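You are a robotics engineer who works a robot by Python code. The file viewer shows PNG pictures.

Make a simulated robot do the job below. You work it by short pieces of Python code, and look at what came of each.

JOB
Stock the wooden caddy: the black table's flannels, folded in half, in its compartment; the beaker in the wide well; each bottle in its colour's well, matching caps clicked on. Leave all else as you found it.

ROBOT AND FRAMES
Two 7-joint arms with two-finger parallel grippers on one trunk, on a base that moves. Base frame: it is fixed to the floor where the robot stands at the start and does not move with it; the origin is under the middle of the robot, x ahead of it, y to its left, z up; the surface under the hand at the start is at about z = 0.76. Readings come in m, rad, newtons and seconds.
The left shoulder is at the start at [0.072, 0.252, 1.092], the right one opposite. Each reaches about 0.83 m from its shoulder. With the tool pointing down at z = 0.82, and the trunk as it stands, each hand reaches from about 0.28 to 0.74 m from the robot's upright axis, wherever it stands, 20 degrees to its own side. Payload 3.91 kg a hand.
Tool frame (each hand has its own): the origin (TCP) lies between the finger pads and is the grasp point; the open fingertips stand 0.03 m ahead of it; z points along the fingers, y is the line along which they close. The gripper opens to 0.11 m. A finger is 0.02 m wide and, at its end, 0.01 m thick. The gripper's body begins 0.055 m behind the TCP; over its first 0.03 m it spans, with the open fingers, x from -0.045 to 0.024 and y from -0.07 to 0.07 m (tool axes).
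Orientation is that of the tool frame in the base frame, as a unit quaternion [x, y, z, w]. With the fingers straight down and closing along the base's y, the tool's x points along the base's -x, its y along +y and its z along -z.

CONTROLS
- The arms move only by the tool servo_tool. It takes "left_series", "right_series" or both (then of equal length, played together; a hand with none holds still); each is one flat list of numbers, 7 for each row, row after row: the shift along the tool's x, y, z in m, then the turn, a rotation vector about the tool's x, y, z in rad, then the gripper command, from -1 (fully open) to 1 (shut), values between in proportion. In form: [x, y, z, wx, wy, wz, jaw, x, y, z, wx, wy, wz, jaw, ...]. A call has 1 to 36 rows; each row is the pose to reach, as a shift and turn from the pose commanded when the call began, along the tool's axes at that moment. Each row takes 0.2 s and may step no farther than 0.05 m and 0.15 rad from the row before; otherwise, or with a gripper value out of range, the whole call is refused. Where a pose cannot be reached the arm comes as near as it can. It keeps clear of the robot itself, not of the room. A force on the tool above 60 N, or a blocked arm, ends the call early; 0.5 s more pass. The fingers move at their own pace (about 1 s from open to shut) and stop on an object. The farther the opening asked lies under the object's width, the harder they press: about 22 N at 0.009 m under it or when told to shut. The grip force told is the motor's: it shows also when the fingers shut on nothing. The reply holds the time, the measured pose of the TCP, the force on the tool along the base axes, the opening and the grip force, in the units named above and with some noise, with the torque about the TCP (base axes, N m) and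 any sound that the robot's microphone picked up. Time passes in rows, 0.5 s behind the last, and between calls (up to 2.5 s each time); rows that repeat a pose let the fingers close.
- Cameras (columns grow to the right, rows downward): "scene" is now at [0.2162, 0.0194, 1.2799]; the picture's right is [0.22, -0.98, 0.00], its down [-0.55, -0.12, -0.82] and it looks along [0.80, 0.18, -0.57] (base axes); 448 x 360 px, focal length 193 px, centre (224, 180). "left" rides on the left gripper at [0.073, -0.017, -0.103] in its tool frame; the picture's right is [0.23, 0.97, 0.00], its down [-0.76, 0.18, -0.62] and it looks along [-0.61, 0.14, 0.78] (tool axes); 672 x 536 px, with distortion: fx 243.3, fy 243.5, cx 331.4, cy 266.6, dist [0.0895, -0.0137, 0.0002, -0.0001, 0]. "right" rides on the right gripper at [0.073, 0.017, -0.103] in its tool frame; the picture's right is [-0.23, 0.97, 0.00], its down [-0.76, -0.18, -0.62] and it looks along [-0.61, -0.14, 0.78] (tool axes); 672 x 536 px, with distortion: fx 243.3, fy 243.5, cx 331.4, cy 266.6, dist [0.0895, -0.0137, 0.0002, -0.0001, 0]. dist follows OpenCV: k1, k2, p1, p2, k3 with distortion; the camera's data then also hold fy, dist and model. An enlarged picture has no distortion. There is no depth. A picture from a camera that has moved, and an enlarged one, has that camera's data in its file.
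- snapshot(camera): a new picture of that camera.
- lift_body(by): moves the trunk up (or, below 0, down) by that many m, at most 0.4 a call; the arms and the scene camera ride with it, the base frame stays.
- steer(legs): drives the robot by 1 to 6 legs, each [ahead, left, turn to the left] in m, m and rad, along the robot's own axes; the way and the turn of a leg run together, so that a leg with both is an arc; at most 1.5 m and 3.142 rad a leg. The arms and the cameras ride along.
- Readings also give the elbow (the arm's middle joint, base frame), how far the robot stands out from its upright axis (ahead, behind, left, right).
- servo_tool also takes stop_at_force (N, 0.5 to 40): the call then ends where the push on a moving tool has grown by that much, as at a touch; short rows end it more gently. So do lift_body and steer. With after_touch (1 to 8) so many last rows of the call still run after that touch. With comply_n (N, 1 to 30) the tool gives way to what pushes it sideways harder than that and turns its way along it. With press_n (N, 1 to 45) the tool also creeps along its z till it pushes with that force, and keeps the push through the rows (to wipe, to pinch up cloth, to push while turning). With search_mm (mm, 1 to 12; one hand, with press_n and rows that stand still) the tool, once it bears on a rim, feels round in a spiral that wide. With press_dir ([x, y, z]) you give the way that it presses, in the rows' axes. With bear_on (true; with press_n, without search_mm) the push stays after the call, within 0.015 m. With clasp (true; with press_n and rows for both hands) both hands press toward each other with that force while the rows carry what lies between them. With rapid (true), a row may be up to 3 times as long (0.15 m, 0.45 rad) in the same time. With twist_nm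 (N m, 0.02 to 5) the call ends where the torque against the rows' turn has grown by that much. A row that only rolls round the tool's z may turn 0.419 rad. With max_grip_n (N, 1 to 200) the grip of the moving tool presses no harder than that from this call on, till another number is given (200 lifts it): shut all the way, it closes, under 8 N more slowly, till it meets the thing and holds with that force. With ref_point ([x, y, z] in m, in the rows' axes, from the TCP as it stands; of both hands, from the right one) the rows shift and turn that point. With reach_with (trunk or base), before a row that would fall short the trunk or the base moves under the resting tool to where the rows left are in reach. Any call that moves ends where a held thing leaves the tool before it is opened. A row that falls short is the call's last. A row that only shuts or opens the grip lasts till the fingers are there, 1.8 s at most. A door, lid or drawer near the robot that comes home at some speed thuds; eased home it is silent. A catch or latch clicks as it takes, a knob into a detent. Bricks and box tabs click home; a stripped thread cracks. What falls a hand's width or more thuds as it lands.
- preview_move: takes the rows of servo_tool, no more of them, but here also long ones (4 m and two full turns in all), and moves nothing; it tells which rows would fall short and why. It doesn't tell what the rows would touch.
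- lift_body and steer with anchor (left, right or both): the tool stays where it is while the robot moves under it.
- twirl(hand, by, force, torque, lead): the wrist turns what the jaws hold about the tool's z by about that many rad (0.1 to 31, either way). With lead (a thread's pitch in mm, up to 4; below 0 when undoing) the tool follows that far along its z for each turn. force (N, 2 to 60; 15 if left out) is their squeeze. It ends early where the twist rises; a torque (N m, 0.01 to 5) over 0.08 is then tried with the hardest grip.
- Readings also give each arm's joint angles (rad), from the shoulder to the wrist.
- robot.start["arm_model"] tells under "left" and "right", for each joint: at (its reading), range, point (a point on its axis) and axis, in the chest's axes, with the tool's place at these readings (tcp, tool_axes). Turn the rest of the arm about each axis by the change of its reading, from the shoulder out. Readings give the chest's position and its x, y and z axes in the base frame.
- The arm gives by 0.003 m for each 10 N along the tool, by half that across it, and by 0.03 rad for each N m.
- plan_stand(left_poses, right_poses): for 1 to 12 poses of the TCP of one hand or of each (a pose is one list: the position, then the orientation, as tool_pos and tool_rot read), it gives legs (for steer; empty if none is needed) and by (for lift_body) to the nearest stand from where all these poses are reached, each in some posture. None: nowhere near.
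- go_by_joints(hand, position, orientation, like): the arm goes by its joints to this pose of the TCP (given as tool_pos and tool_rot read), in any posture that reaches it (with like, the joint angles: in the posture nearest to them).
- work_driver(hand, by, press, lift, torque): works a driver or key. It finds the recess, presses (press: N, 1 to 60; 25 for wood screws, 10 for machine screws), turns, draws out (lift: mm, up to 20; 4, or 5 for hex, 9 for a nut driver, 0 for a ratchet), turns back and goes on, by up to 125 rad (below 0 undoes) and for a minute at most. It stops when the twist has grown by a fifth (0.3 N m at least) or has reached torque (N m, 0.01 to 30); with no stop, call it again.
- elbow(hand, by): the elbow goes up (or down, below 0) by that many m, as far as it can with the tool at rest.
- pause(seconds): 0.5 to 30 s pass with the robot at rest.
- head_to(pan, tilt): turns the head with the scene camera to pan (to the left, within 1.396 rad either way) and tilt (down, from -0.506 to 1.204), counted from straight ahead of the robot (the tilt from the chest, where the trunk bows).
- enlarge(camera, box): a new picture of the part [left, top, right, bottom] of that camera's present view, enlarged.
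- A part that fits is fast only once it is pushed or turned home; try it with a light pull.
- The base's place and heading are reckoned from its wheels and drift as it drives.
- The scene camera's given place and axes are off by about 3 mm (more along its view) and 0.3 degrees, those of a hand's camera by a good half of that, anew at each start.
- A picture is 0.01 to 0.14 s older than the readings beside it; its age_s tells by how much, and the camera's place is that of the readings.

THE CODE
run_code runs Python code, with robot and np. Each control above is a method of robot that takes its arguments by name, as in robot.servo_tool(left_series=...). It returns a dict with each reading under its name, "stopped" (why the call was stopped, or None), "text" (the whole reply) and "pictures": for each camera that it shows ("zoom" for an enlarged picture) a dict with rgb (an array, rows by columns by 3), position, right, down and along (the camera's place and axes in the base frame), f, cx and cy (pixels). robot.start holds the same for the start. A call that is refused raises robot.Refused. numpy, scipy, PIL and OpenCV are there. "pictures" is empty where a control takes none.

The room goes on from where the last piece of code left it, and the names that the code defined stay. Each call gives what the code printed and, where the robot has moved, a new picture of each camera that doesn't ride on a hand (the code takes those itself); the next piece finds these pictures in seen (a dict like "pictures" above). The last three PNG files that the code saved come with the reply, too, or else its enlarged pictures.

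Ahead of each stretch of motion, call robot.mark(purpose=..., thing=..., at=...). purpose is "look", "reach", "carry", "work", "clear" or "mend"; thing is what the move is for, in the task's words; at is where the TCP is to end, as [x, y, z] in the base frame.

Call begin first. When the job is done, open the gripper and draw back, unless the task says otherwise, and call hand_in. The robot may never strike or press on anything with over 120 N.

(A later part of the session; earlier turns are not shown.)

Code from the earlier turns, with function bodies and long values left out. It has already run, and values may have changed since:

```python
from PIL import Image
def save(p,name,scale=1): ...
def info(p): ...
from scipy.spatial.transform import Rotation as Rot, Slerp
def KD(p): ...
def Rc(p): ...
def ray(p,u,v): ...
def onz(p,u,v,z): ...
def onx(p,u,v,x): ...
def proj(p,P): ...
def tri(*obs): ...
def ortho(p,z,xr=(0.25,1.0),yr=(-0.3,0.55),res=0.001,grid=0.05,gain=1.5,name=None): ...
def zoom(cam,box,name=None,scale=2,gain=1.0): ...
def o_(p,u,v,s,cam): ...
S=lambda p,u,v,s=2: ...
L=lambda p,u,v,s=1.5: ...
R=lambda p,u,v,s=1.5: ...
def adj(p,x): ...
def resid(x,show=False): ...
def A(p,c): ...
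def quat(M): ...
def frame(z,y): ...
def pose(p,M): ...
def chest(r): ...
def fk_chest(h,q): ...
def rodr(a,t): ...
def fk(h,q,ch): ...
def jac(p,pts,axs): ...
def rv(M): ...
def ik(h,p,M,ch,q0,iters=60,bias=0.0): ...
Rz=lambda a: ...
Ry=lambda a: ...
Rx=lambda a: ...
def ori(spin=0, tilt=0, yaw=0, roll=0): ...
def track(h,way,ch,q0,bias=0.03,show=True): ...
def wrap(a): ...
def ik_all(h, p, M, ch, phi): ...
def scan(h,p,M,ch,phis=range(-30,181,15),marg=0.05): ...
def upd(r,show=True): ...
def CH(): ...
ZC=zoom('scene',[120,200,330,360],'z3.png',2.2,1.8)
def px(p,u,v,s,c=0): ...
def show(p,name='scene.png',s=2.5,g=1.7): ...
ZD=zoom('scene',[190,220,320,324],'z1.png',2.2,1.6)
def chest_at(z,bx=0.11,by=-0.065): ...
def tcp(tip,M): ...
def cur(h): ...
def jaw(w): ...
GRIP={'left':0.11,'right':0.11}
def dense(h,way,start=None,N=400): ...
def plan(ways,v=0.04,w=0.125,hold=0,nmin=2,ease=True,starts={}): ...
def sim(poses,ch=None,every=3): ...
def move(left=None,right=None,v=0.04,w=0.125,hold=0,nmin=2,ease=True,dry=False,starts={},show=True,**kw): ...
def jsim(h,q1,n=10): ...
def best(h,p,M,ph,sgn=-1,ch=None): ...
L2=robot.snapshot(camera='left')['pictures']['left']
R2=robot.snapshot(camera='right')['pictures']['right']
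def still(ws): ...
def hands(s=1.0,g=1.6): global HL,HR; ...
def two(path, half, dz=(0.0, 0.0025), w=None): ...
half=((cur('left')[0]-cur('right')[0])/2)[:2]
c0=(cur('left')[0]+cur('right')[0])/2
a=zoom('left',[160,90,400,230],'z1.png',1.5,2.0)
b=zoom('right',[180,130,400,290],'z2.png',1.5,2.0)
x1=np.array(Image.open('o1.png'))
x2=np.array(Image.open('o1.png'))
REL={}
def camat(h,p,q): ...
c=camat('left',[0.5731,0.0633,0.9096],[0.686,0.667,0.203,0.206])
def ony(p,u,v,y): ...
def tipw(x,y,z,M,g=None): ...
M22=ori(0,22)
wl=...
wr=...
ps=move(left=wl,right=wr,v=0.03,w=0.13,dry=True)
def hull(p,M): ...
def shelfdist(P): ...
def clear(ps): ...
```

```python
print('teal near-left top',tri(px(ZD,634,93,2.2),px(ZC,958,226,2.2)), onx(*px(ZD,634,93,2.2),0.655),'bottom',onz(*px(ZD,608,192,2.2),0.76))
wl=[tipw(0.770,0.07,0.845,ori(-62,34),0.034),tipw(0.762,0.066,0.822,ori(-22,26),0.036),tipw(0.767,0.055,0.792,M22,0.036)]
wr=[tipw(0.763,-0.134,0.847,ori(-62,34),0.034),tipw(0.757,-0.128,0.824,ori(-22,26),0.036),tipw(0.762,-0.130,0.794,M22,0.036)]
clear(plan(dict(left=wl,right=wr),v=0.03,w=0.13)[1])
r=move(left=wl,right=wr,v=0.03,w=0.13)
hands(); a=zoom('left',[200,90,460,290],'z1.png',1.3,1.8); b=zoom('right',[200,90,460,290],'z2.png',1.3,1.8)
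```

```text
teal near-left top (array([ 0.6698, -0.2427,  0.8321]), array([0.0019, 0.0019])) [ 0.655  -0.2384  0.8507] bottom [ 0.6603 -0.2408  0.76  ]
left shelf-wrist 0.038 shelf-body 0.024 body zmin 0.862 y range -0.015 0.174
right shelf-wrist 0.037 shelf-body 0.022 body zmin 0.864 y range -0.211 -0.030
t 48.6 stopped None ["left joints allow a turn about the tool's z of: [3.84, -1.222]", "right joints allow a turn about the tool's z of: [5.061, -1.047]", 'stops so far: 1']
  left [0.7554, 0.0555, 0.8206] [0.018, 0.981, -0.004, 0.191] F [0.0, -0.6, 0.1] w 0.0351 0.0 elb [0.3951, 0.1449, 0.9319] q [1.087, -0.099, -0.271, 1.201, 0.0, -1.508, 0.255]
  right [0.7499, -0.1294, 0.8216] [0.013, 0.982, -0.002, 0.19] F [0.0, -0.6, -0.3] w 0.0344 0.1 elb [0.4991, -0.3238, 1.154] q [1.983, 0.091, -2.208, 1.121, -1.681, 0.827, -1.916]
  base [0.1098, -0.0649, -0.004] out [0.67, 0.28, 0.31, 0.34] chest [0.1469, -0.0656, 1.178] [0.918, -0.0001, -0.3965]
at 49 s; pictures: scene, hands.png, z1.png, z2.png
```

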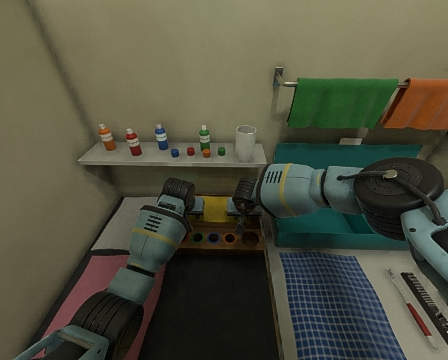

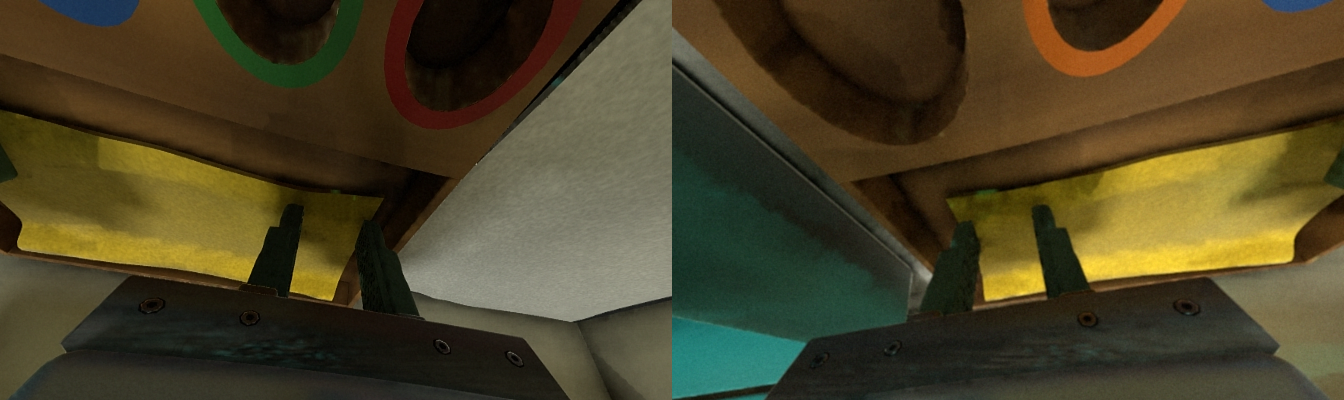

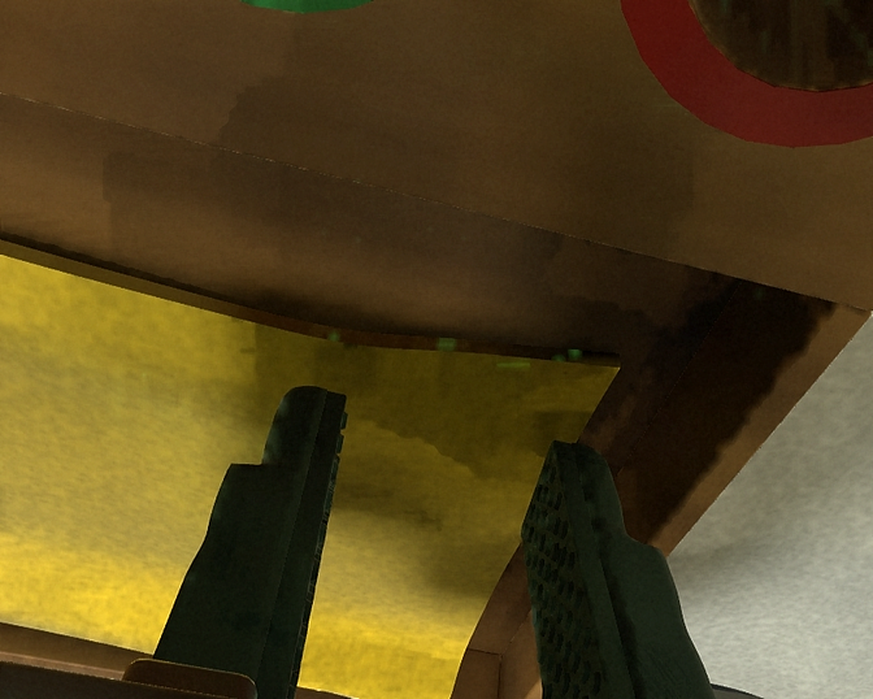

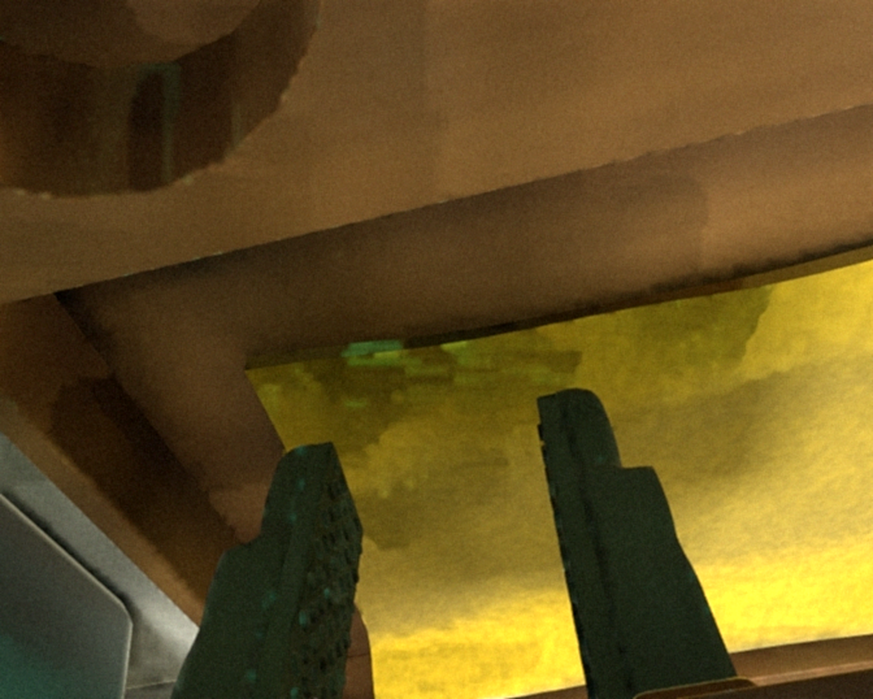

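```python
print([np.round(onz(a,u/1.3,v/1.3,0.773),3) for u,v in((330,343),(560,362),(618,367))],[np.round(onz(b,u/1.3,v/1.3,0.773),3) for u,v in((247,372),(300,368),(560,324))])
r=move(left=[tipw(0.772,0.055,0.779,M22,0.038)],right=[tipw(0.767,-0.130,0.782,M22,0.038)],v=0.008,nmin=3,show=False)
def pinch_rows(sy): return still([0.038]*4)+[x for k,w in((0.3,0.026),(0.65,0.014),(1,0),(1,0),(1,0)) for x in (0,sy*0.011*k,0,0,0,0,jaw(w))]
r=upd(robot.servo_tool(left_series=pinch_rows(-1),right_series=pinch_rows(1),press_n=7,press_dir=[float(x) for x in M22.T@np.array([0,0,-1.])])); GRIP['left']=GRIP['right']=0
hands(); a=zoom('left',[200,90,460,290],'z1.png',1.3,1.8); b=zoom('right',[200,90,460,290],'z2.png',1.3,1.8)
```

```text
[array([0.763, 0.033, 0.773]), array([0.757, 0.075, 0.773]), array([0.755, 0.086, 0.773])] [array([ 0.75 , -0.162,  0.773]), array([ 0.752, -0.153,  0.773]), array([ 0.757, -0.104,  0.773])]
t 52.3 stopped None ["left joints allow a turn about the tool's z of: [3.84, -1.222]", "right joints allow a turn about the tool's z of: [5.061, -1.047]", 'stops so far: 1']
  left [0.7608, 0.0427, 0.8027] [0.016, 0.981, -0.006, 0.195] F [-0.6, -2.9, 7.2] w 0.0038 22.3 elb [0.3981, 0.138, 0.935] q [1.1, -0.122, -0.279, 1.11, -0.012, -1.428, 0.274]
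  right [0.7564, -0.1181, 0.8034] [0.016, 0.981, -0.004, 0.192] F [0.1, 0.5, 6.6] w 0.0044 22.1 elb [0.497, -0.3051, 1.1329] q [1.92, 0.035, -2.201, 1.002, -1.674, 0.824, -1.955]
  base [0.1098, -0.0649, -0.004] out [0.67, 0.28, 0.31, 0.32] chest [0.1457, -0.0657, 1.1781] [0.9185, -0.0001, -0.3955]
at 52 s; pictures: scene, hands.png, z1.png, z2.png
```

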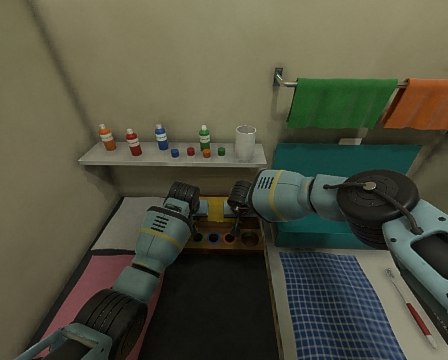

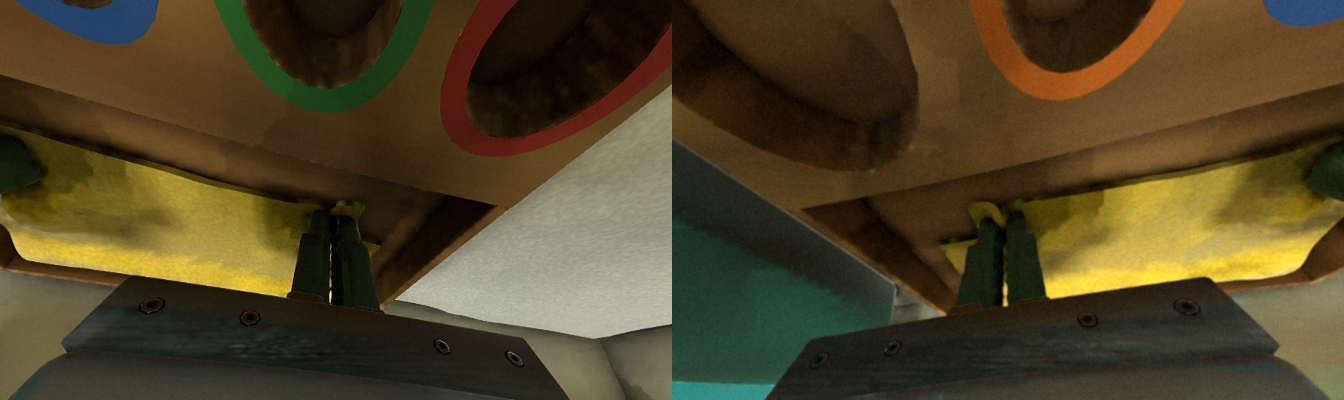

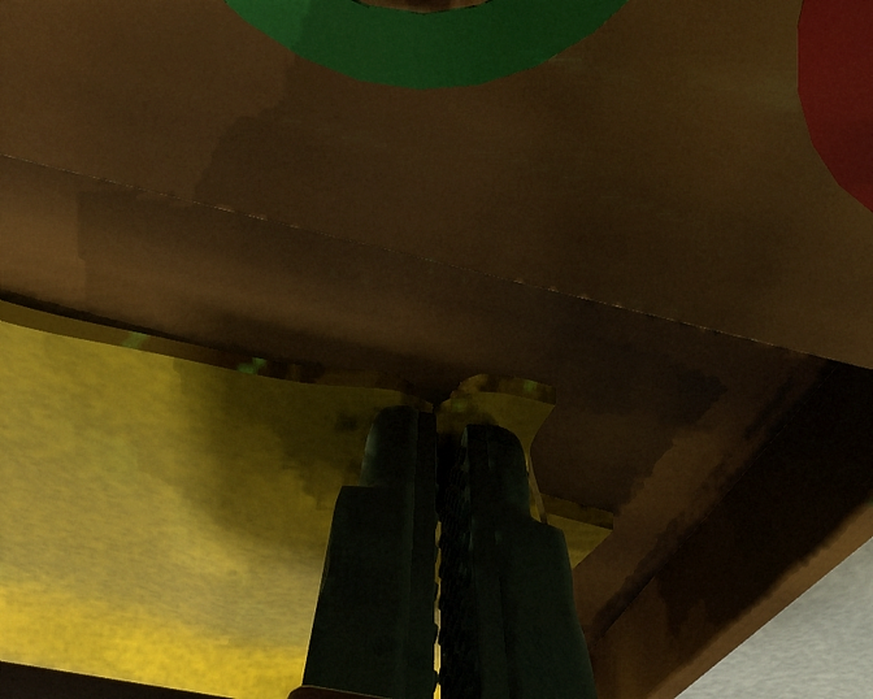

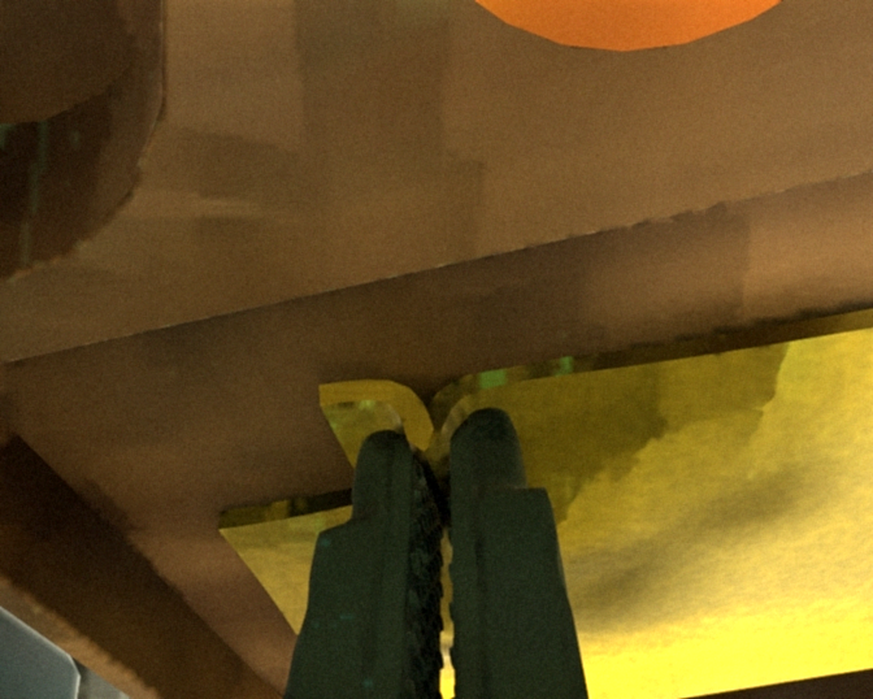

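```python
print('lower corners',onz(a,615/1.3,527/1.3,0.771),onz(b,220/1.3,527/1.3,0.771))
def two0(path,half,dz=(0.0,0.001)):
    Lw=[];Rw=[]
    for p in path:
        M=ori(0,p[3]); c=np.array(p[:3]); g=p[4] if len(p)>4 else None
        Lw.append((tcp(c+[half[0],half[1],dz[0]],M),M,g)); Rw.append((tcp(c+[-half[0],-half[1],dz[1]],M),M,g))
    return dict(left=Lw,right=Rw)
h0=((cur('left')[0]-cur('right')[0])/2)[:2]; print(h0)
robot.mark(purpose='mend',thing="yellow flannel",at=[0.38,0.045,0.795])
P=two0([(0.762,-0.038,0.80,23),(0.72,-0.037,0.838,25),(0.60,-0.036,0.85,25)],h0)
clear(plan(P,v=0.025)[1])
r=move(**P,v=0.025,show=False)
r=upd(robot.lift_body(by=0.055,anchor='both'))
hands(); Zs=zoom('scene',[150,175,290,287],'z1.png',2.2,1.6)
```

```text
lower corners [0.7883 0.082  0.771 ] [ 0.7786 -0.1672  0.771 ]
[0.0022 0.0804]
left shelf-wrist 0.039 shelf-body 0.065 body zmin 0.855 y range -0.028 0.117
right shelf-wrist 0.037 shelf-body 0.064 body zmin 0.856 y range -0.189 -0.044
t 56.4 stopped None ['stops so far: 1']
  left [0.5892, 0.0442, 0.8742] [0.015, 0.978, -0.001, 0.209] F [0.1, -3.6, 0.3] w 0.0036 21.6 elb [0.2559, 0.1621, 0.921] q [0.525, -0.037, -0.4, 1.819, -0.082, -1.7, 0.351]
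  right [0.5855, -0.1154, 0.8744] [0.017, 0.977, -0.002, 0.214] F [0.2, 2.5, -0.5] w 0.0044 22.5 elb [0.4699, -0.3469, 1.245] q [1.911, 0.157, -2.279, 1.731, -2.122, 0.946, -1.227]
  base [0.1098, -0.0649, -0.004] out [0.5, 0.28, 0.31, 0.35] chest [0.118, -0.0657, 1.2376] [0.9702, -0.0001, -0.2422]
at 56 s; pictures: scene, hands.png, z1.png
```

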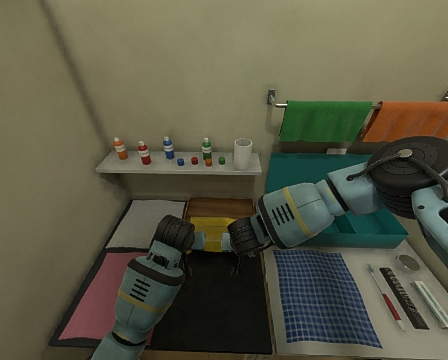

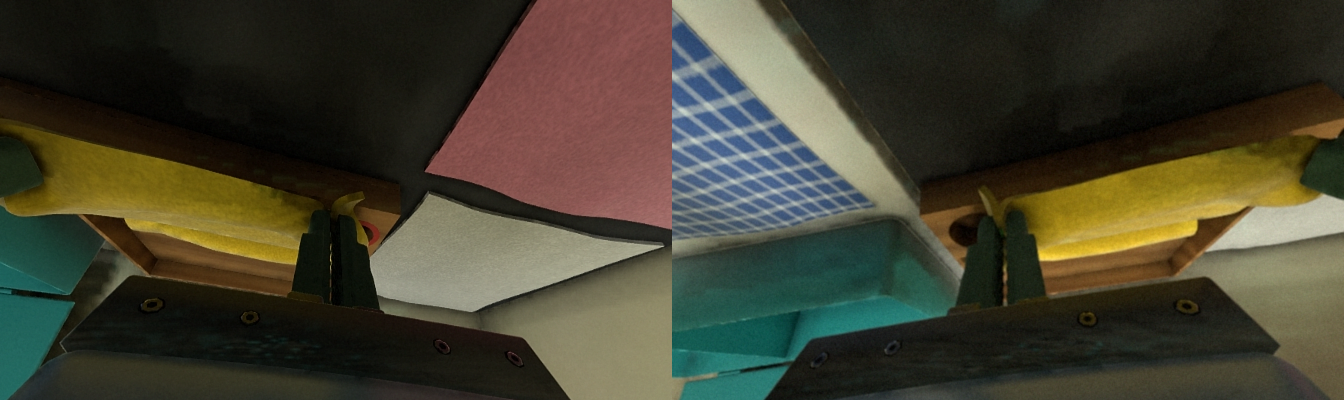

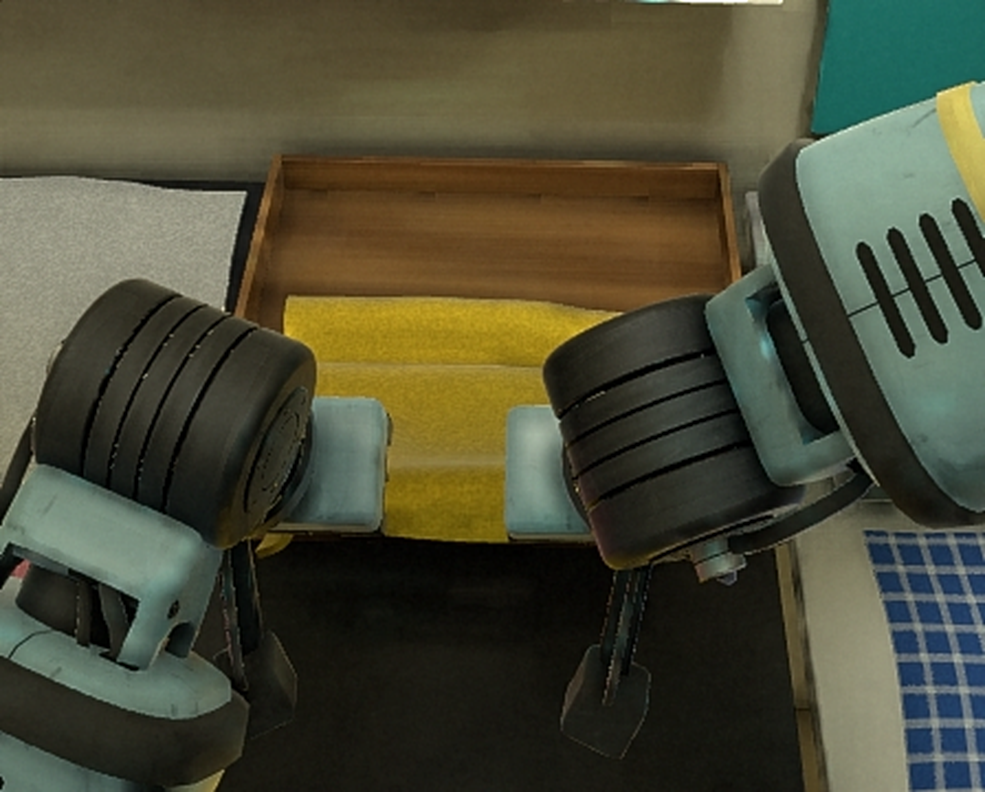

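```python
h0=np.array([0.0022,0.0792])
P=two0([(0.49,-0.035,0.822,20),(0.42,-0.034,0.788,15),(0.382,-0.033,0.771,12)],h0,dz=(0,0.002))
move(**P,v=0.025,dry=True)
r=move(**P,v=0.025)
hands(); Zs=zoom('scene',[140,215,300,343],'z1.png',2.2,1.6)
```

```text
sim left rows 11 err 0.000 q [-0.01  0.07 -0.54  2.19 -0.17 -1.75  0.45] elbow end [0.08   0.1948 0.9037] ymax 0.195 zmin 0.899
sim right rows 11 err 0.000 q [ 1.68  0.09 -2.33  2.08 -2.32  1.14 -0.81] elbow end [ 0.4649 -0.3254  1.1674] ymax -0.325 zmin 1.167
every row is in reach
t 58.9 stopped None ["left joints allow a turn about the tool's z of: [5.411, 0.0]", "right joints allow a turn about the tool's z of: [4.712, -2.443]", 'stops so far: 1']
  left [0.379, 0.0459, 0.7998] [0.014, 0.994, -0.002, 0.107] F [1.1, -2.6, 1.3] w 0.0036 22.2 elb [0.085, 0.2029, 0.9031] q [0.01, 0.096, -0.557, 2.189, -0.152, -1.749, 0.489]
  right [0.3738, -0.1126, 0.8024] [0.013, 0.995, -0.001, 0.104] F [0.3, 2.3, -0.4] w 0.0044 22.2 elb [0.4619, -0.3379, 1.1561] q [1.642, 0.129, -2.293, 2.084, -2.334, 1.178, -0.857]
  base [0.1099, -0.0649, -0.004] out [0.42, 0.28, 0.34, 0.35] chest [0.1181, -0.0656, 1.2376] [0.9702, -0.0002, -0.2421]
at 59 s; pictures: scene, hands.png, z1.png
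```

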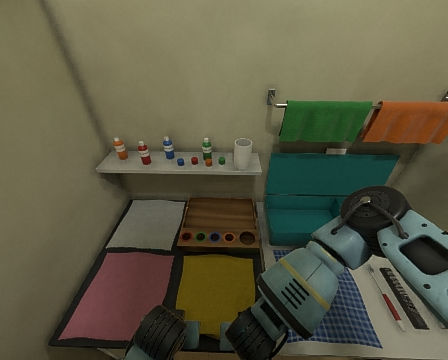

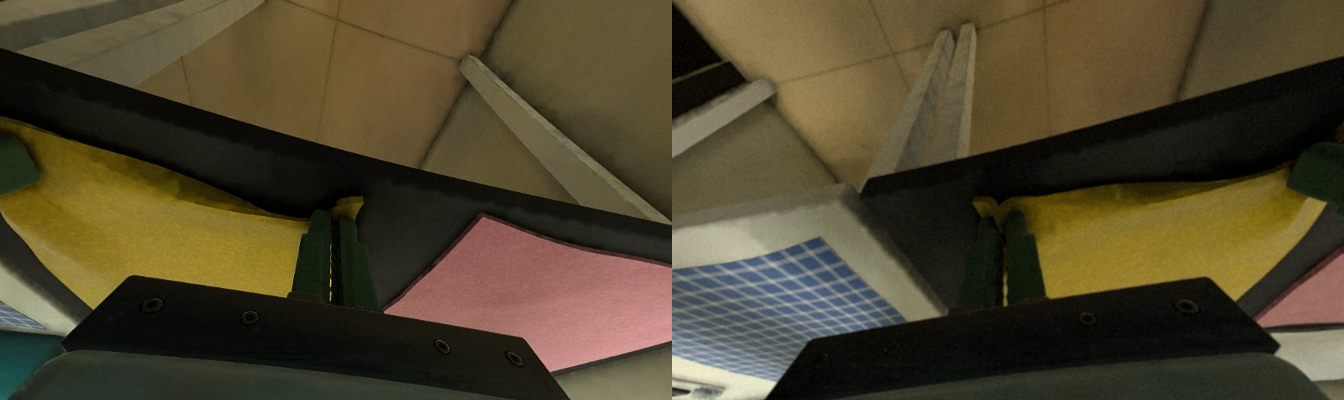

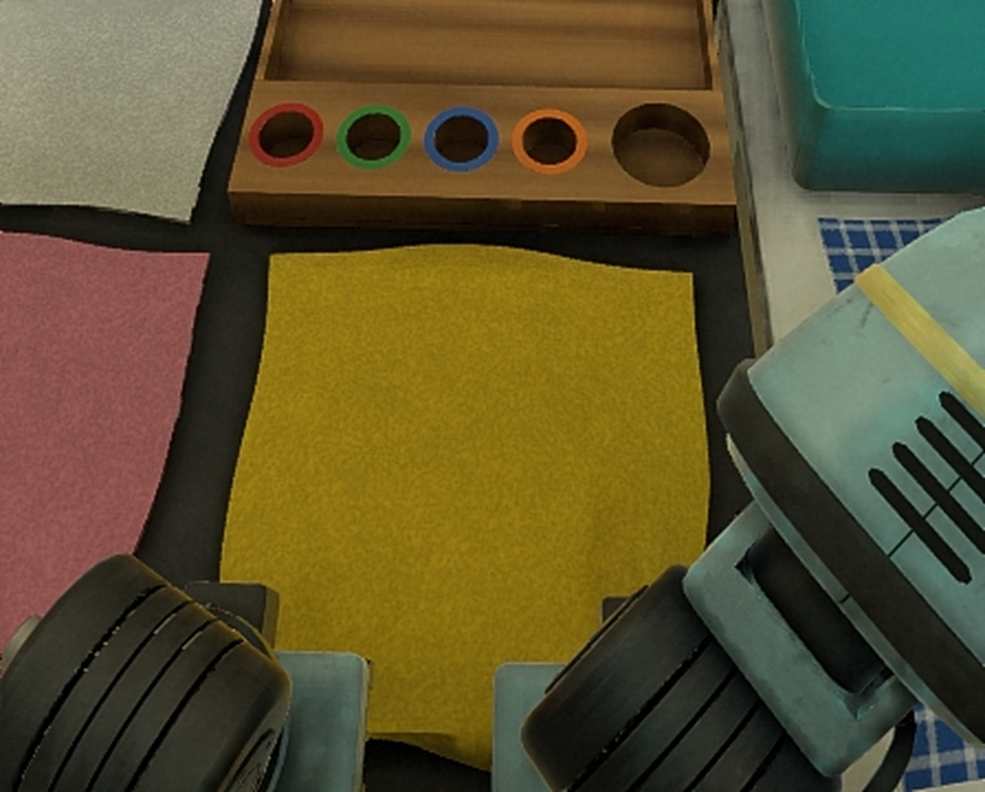

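```python
M12=ori(0,12)
wl=[tipw(0.385,0.052,0.773,M12,0.03),tipw(0.392,0.058,0.80,ori(-5,10),0.04),tipw(0.44,0.066,0.812,ori(-50,5),0.044),tipw(0.484,0.066,0.80,ori(-90),0.044)]
wr=[tipw(0.380,-0.118,0.775,M12,0.03),tipw(0.386,-0.126,0.802,ori(-5,10),0.04),tipw(0.43,-0.142,0.814,ori(-50,5),0.044),tipw(0.475,-0.146,0.802,ori(-90),0.044)]
def release_then(ways,w_open,n=2,**kw):
    out,poses=plan(ways,**kw)
    for k in out: out[k]=[0,0,0,0,0,0,jaw(w_open)]*n+[(min(x,jaw(w_open)) if i%7==6 else x) for i,x in enumerate(out[k])]
    r=upd(robot.servo_tool(**out))
    for h in poses: GRIP[h]=poses[h][-1][2]
    return r
move(left=wl,right=wr,v=0.02,w=0.13,dry=True)
robot.mark(purpose='reach',thing="yellow flannel",at=[0.484,0.066,0.792])
r=release_then(dict(left=wl,right=wr),0.02,n=1,v=0.02,w=0.13)
def both_ortho(z=0.7635,xr=(0.32,0.66),yr=(-0.22,0.14)):
    ims=[]
    for P in (HL,HR): ortho(P,z,xr=xr,yr=yr,res=0.0007,grid=0.02,name='o1.png'); ims.append(np.array(Image.open('o1.png')))
    Image.fromarray(np.hstack(ims)).save('o1.png')
hands(); both_ortho(); Zs=zoom('scene',[140,232,300,360],'z1.png',2.2,1.6)
```

```text
sim left rows 15 err 0.000 q [ 0.66  0.38 -0.79  1.89  0.58 -1.88 -0.7 ] elbow end [0.2836 0.2904 0.9508] ymax 0.290 zmin 0.900
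sim right rows 15 err 0.000 q [ 1.56  0.42 -1.93  1.85 -1.95  1.2   0.  ] elbow end [ 0.4395 -0.428   1.1423] ymax -0.344 zmin 1.142
every row is in reach
t 62.8 stopped None ["left joints allow a turn about the tool's z of: [2.618, -4.014]", "right joints allow a turn about the tool's z of: [3.665, -3.142]", 'stops so far: 1']
  left [0.4841, 0.0669, 0.8305] [0.717, 0.697, 0.002, 0.0] F [-0.4, -0.2, 0.2] w 0.0426 0.1 elb [0.274, 0.2798, 0.9431] q [0.616, 0.344, -0.737, 1.888, 0.525, -1.909, -0.756]
  right [0.4751, -0.1471, 0.8328] [0.719, 0.695, -0.001, 0.003] F [0.2, -0.1, 0.4] w 0.0445 0.1 elb [0.439, -0.4281, 1.143] q [1.557, 0.421, -1.932, 1.852, -1.951, 1.211, 0.009]
  base [0.1098, -0.0649, -0.004] out [0.43, 0.28, 0.42, 0.43] chest [0.1173, -0.0656, 1.2379] [0.9709, -0.0001, -0.2396]
at 63 s; pictures: scene, hands.png, o1.png, z1.png
```

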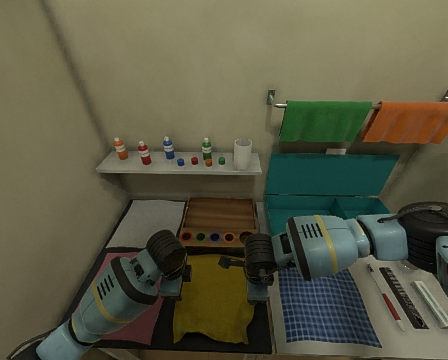

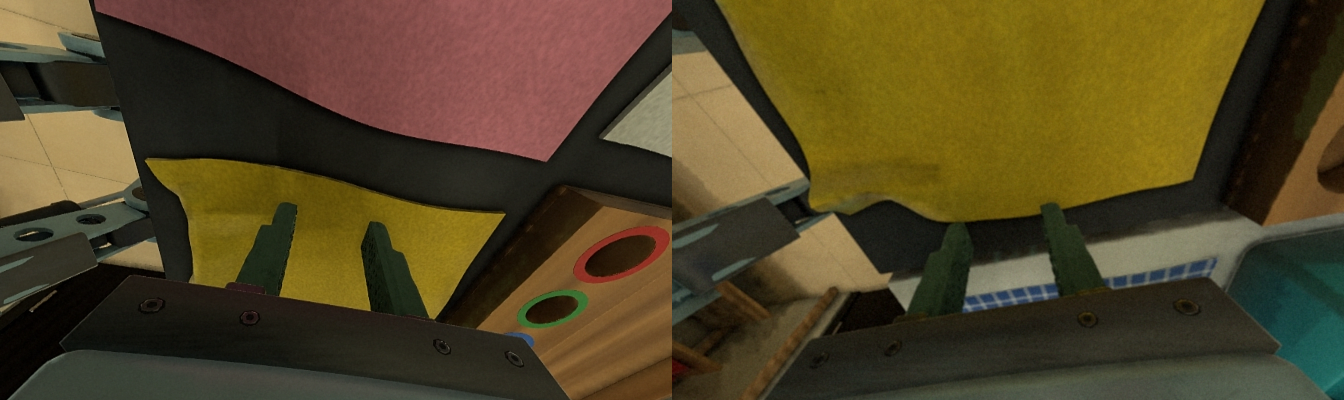

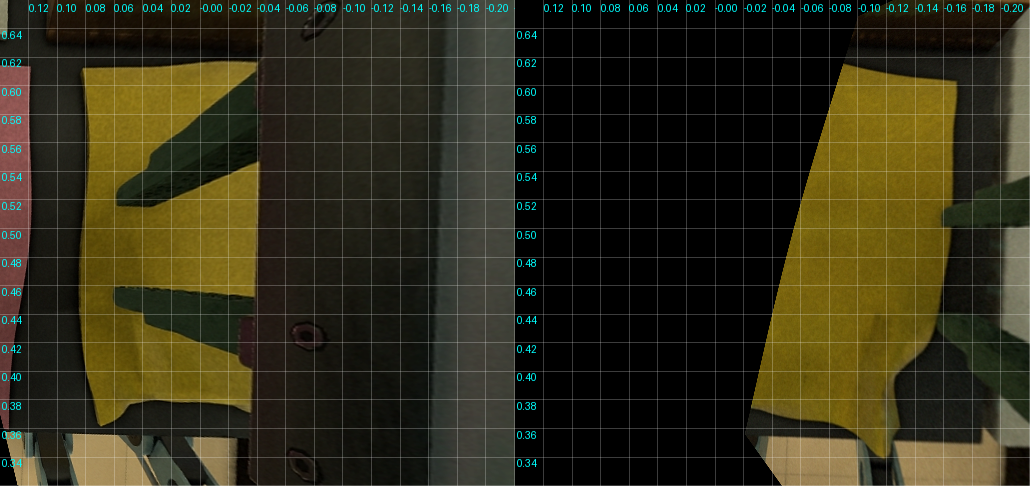

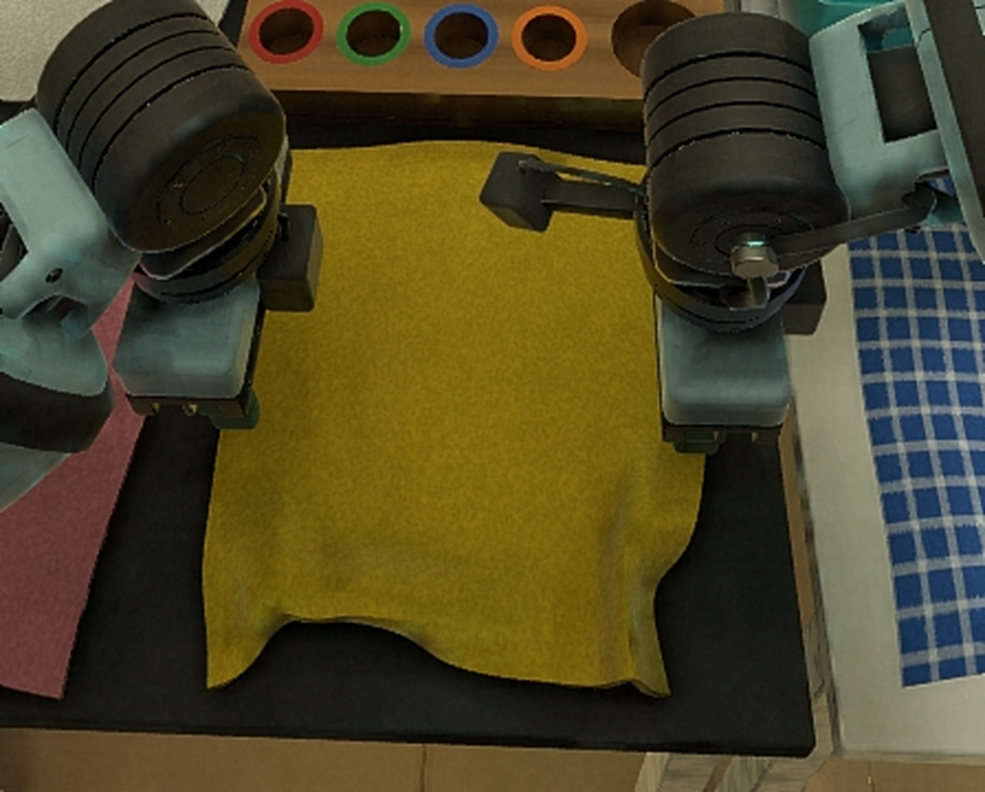

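```python
def pinch2(YL,YR,W0=0.044,F=8,yaw=0):
    M=ori(-90,0,yaw)
    move(left=[([*YL,0.812],M,W0),([*YL,0.7965],M,W0)],right=[([*YR,0.814],M,W0),([*YR,0.7985],M,W0)],v=0.014,w=0.06,nmin=4,show=False)
    rows=still([W0]*4+[0]*3)
    r=upd(robot.servo_tool(left_series=rows,right_series=rows,press_n=F)); GRIP['left']=GRIP['right']=0
    return r
robot.mark(purpose='work',thing="yellow flannel",at=[0.4765,0.063,0.792])
r=pinch2([0.4765,0.063],[0.4685,-0.140])
hands(); both_ortho()
```

```text
t 70.6 stopped None ["left joints allow a turn about the tool's z of: [2.618, -2.094]", "right joints allow a turn about the tool's z of: [3.665, -3.142]", 'stops so far: 1']
  left [0.4768, 0.0623, 0.7925] [0.719, 0.695, 0.0, 0.002] F [0.8, -0.7, 7.3] w 0.0063 5.6 elb [0.2612, 0.279, 0.9371] q [0.574, 0.344, -0.773, 1.82, 0.487, -1.799, -0.77]
  right [0.4689, -0.1395, 0.7947] [0.718, 0.697, 0.002, -0.001] F [0.8, -1.8, 10.6] w 0.0053 14.8 elb [0.4339, -0.416, 1.1178] q [1.478, 0.384, -1.955, 1.773, -2.012, 1.157, 0.002]
  base [0.1098, -0.0649, -0.004] out [0.42, 0.28, 0.42, 0.42] chest [0.1165, -0.0656, 1.2382] [0.971, -0.0001, -0.2389]
at 71 s; pictures: scene, hands.png, o1.png
```

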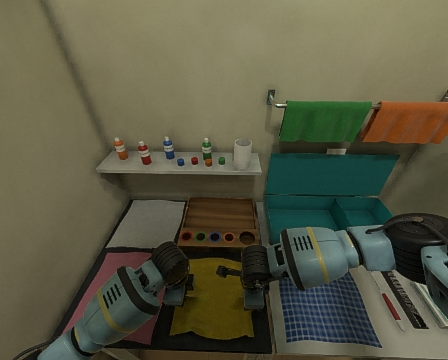

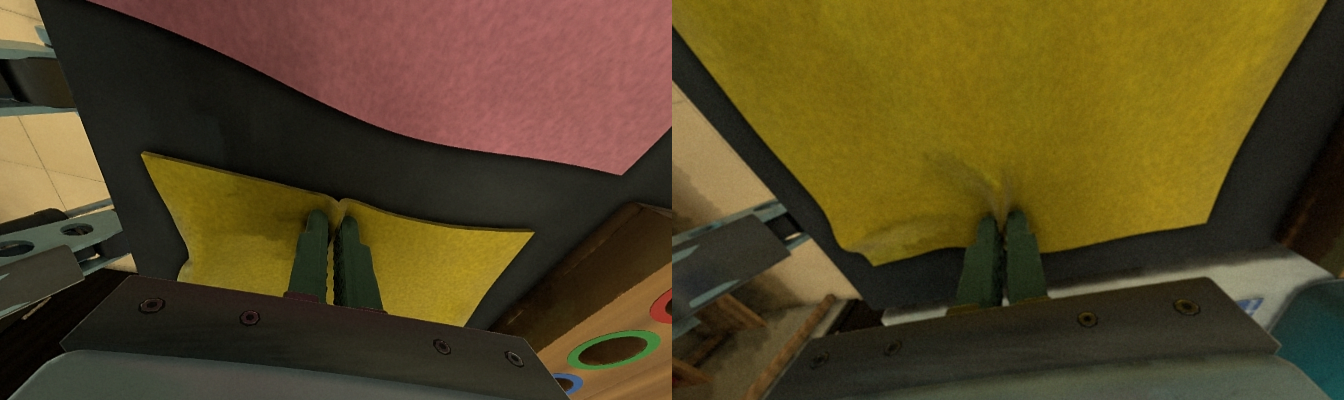

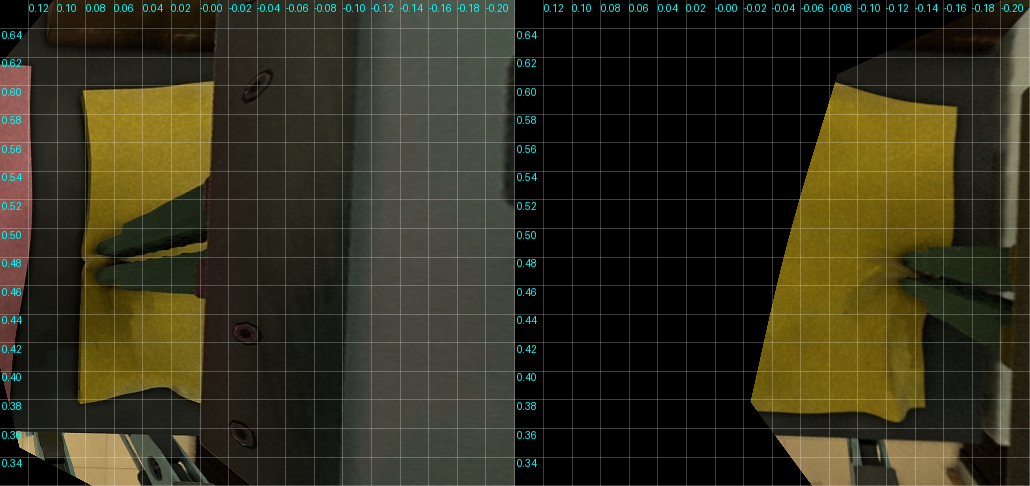

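```python
def lift2(xend=0.585,yend=None):
    global half,c0
    half=((cur('left')[0]-cur('right')[0])/2)[:2]; c0=(cur('left')[0]+cur('right')[0])/2; print(half,c0)
    ye=c0[1] if yend is None else yend
    P=two([(c0[0]+0.002,c0[1],0.795,7),(c0[0]+0.022,c0[1]*0.8+ye*0.2,0.85,22),(xend,ye,0.895,34)],half)
    out,poses=plan(P,v=0.022,w=0.08); sim(poses)
    for k in out: out[k]=[0,0,0,0,0,0,1.0]+out[k]
    return upd(robot.servo_tool(**out))
r=lift2(0.58,-0.042)
hands(); a=zoom('left',[220,90,400,240],'z1.png',1.3,1.8); Zs=zoom('scene',[150,200,290,312],'z2.png',2.2,1.6)
```

```text
[0.004  0.1009] [ 0.4728 -0.0386  0.7936]
sim left rows 11 err 0.000 q [ 0.71  0.4  -0.79  2.06  0.19 -1.67 -0.72] elbow end [0.2957 0.2961 0.9613] ymax 0.305 zmin 0.938
sim right rows 11 err 0.000 q [ 1.71  0.42 -1.96  2.01 -2.45  1.35  0.29] elbow end [ 0.4485 -0.4273  1.1901] ymax -0.419 zmin 1.124
t 73.4 stopped None ["left joints allow a turn about the tool's z of: [3.665, -1.745]", "right joints allow a turn about the tool's z of: [3.316, -3.84]", 'stops so far: 1']
  left [0.5681, 0.0597, 0.9157] [0.686, 0.667, 0.203, 0.207] F [-0.1, -0.5, 0.1] w 0.0042 22.4 elb [0.2971, 0.297, 0.9611] q [0.709, 0.401, -0.801, 2.054, 0.192, -1.662, -0.714]
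  right [0.5599, -0.143, 0.9189] [0.688, 0.664, 0.204, 0.21] F [0.2, -0.6, -0.5] w 0.0048 14.2 elb [0.4481, -0.428, 1.1837] q [1.695, 0.422, -1.946, 2.005, -2.466, 1.36, 0.283]
  base [0.1098, -0.0649, -0.004] out [0.49, 0.28, 0.44, 0.43] chest [0.1175, -0.0655, 1.2377] [0.9705, -0.0001, -0.2411]
at 74 s; pictures: scene, hands.png, z1.png, z2.png
```

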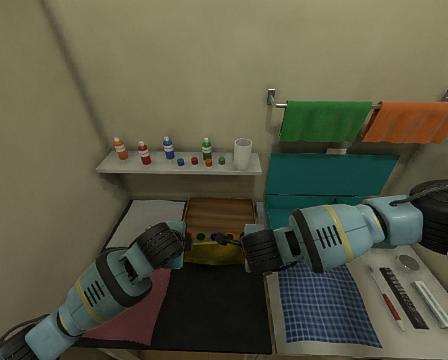

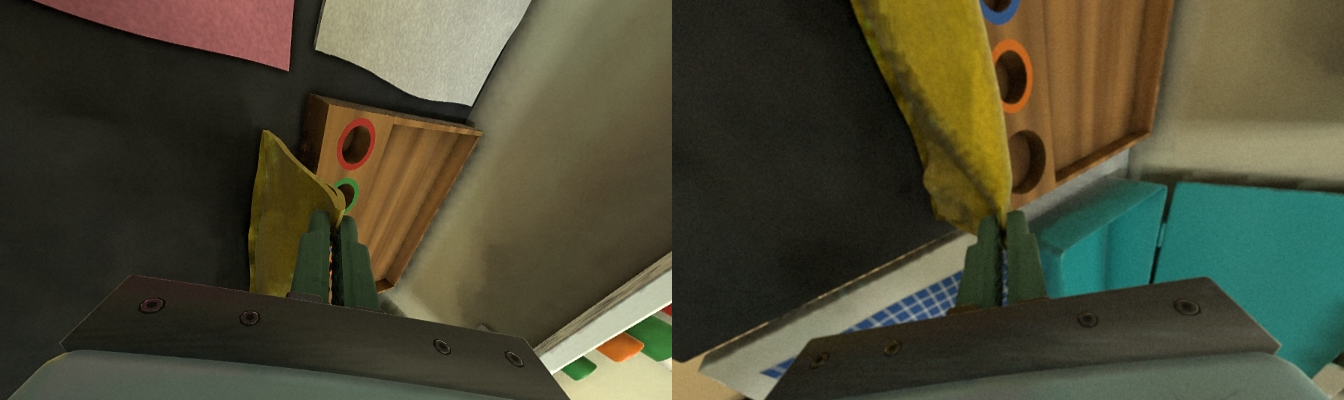

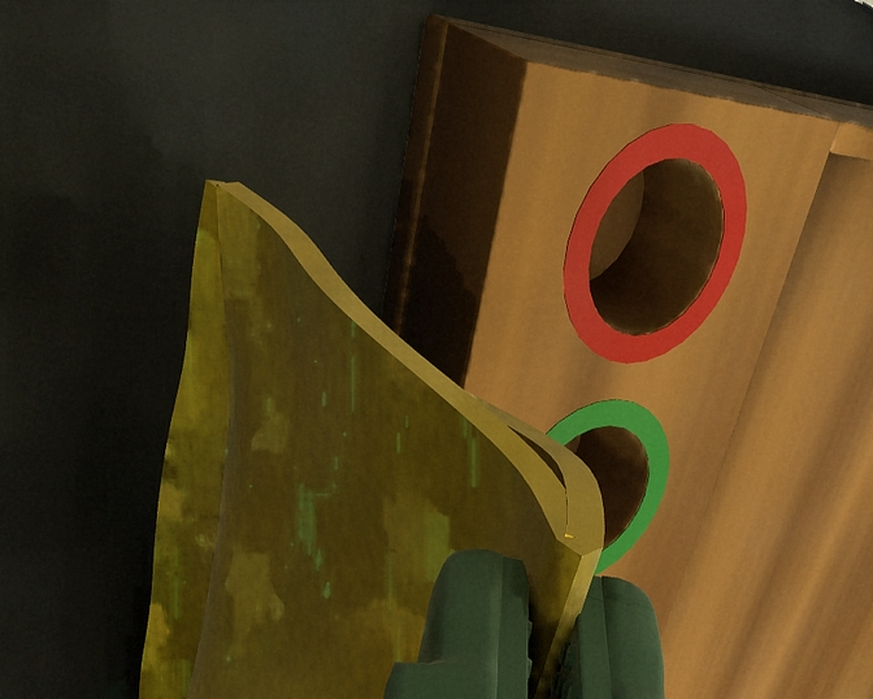

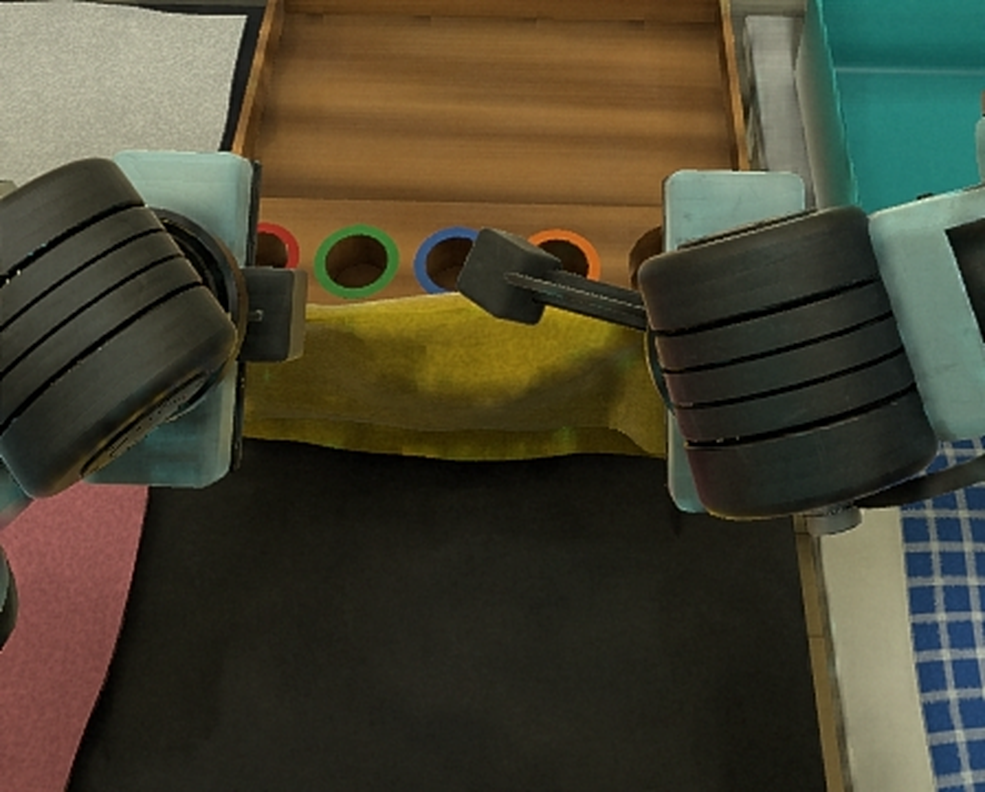

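```python
robot.mark(purpose='carry',thing="yellow flannel",at=[0.813,0.058,0.82])
P2=two([(0.66,-0.043,0.888,38),(0.735,-0.044,0.864,39)],half,dz=(0,0.002))
r=move(**P2,v=0.024,w=0.08,show=False)
r=upd(robot.lift_body(by=-0.045,anchor='both'),False)
P3=two([(0.785,-0.045,0.846,40),(0.817,-0.0455,0.82,40),(0.829,-0.046,0.796,38)],half,dz=(0,0.002))
clear(plan(P3,v=0.015)[1])
r=move(**P3,v=0.015,w=0.08)
hands(); Zs=zoom('scene',[165,180,275,268],'z1.png',2.2,1.6)
both_ortho(0.775,(0.70,0.90),(-0.21,0.12))
```

```text
left shelf-wrist 0.034 shelf-body 0.035 body zmin 0.820 y range 0.010 0.154
right shelf-wrist 0.035 shelf-body 0.034 body zmin 0.822 y range -0.192 -0.048
t 80.6 stopped None ["left joints allow a turn about the tool's z of: [2.793, -2.793]", "right joints allow a turn about the tool's z of: [3.665, -2.967]", 'stops so far: 1']
  left [0.8146, 0.0552, 0.819] [0.68, 0.657, 0.226, 0.235] F [-0.3, -0.4, 0.0] w 0.0042 22.2 elb [0.424, 0.2019, 0.976] q [1.222, 0.108, -0.745, 1.0, 0.246, -1.052, -0.986]
  right [0.8066, -0.1463, 0.8208] [0.68, 0.658, 0.227, 0.232] F [0.1, -0.8, -0.4] w 0.0048 13.7 elb [0.4829, -0.337, 1.0919] q [1.707, 0.143, -1.861, 0.96, -2.285, 0.838, -0.293]
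  base [0.1098, -0.0649, -0.004] out [0.73, 0.28, 0.35, 0.35] chest [0.143, -0.0656, 1.1895] [0.9275, -0.0001, -0.3739]
at 81 s; pictures: scene, hands.png, z1.png, o1.png
```

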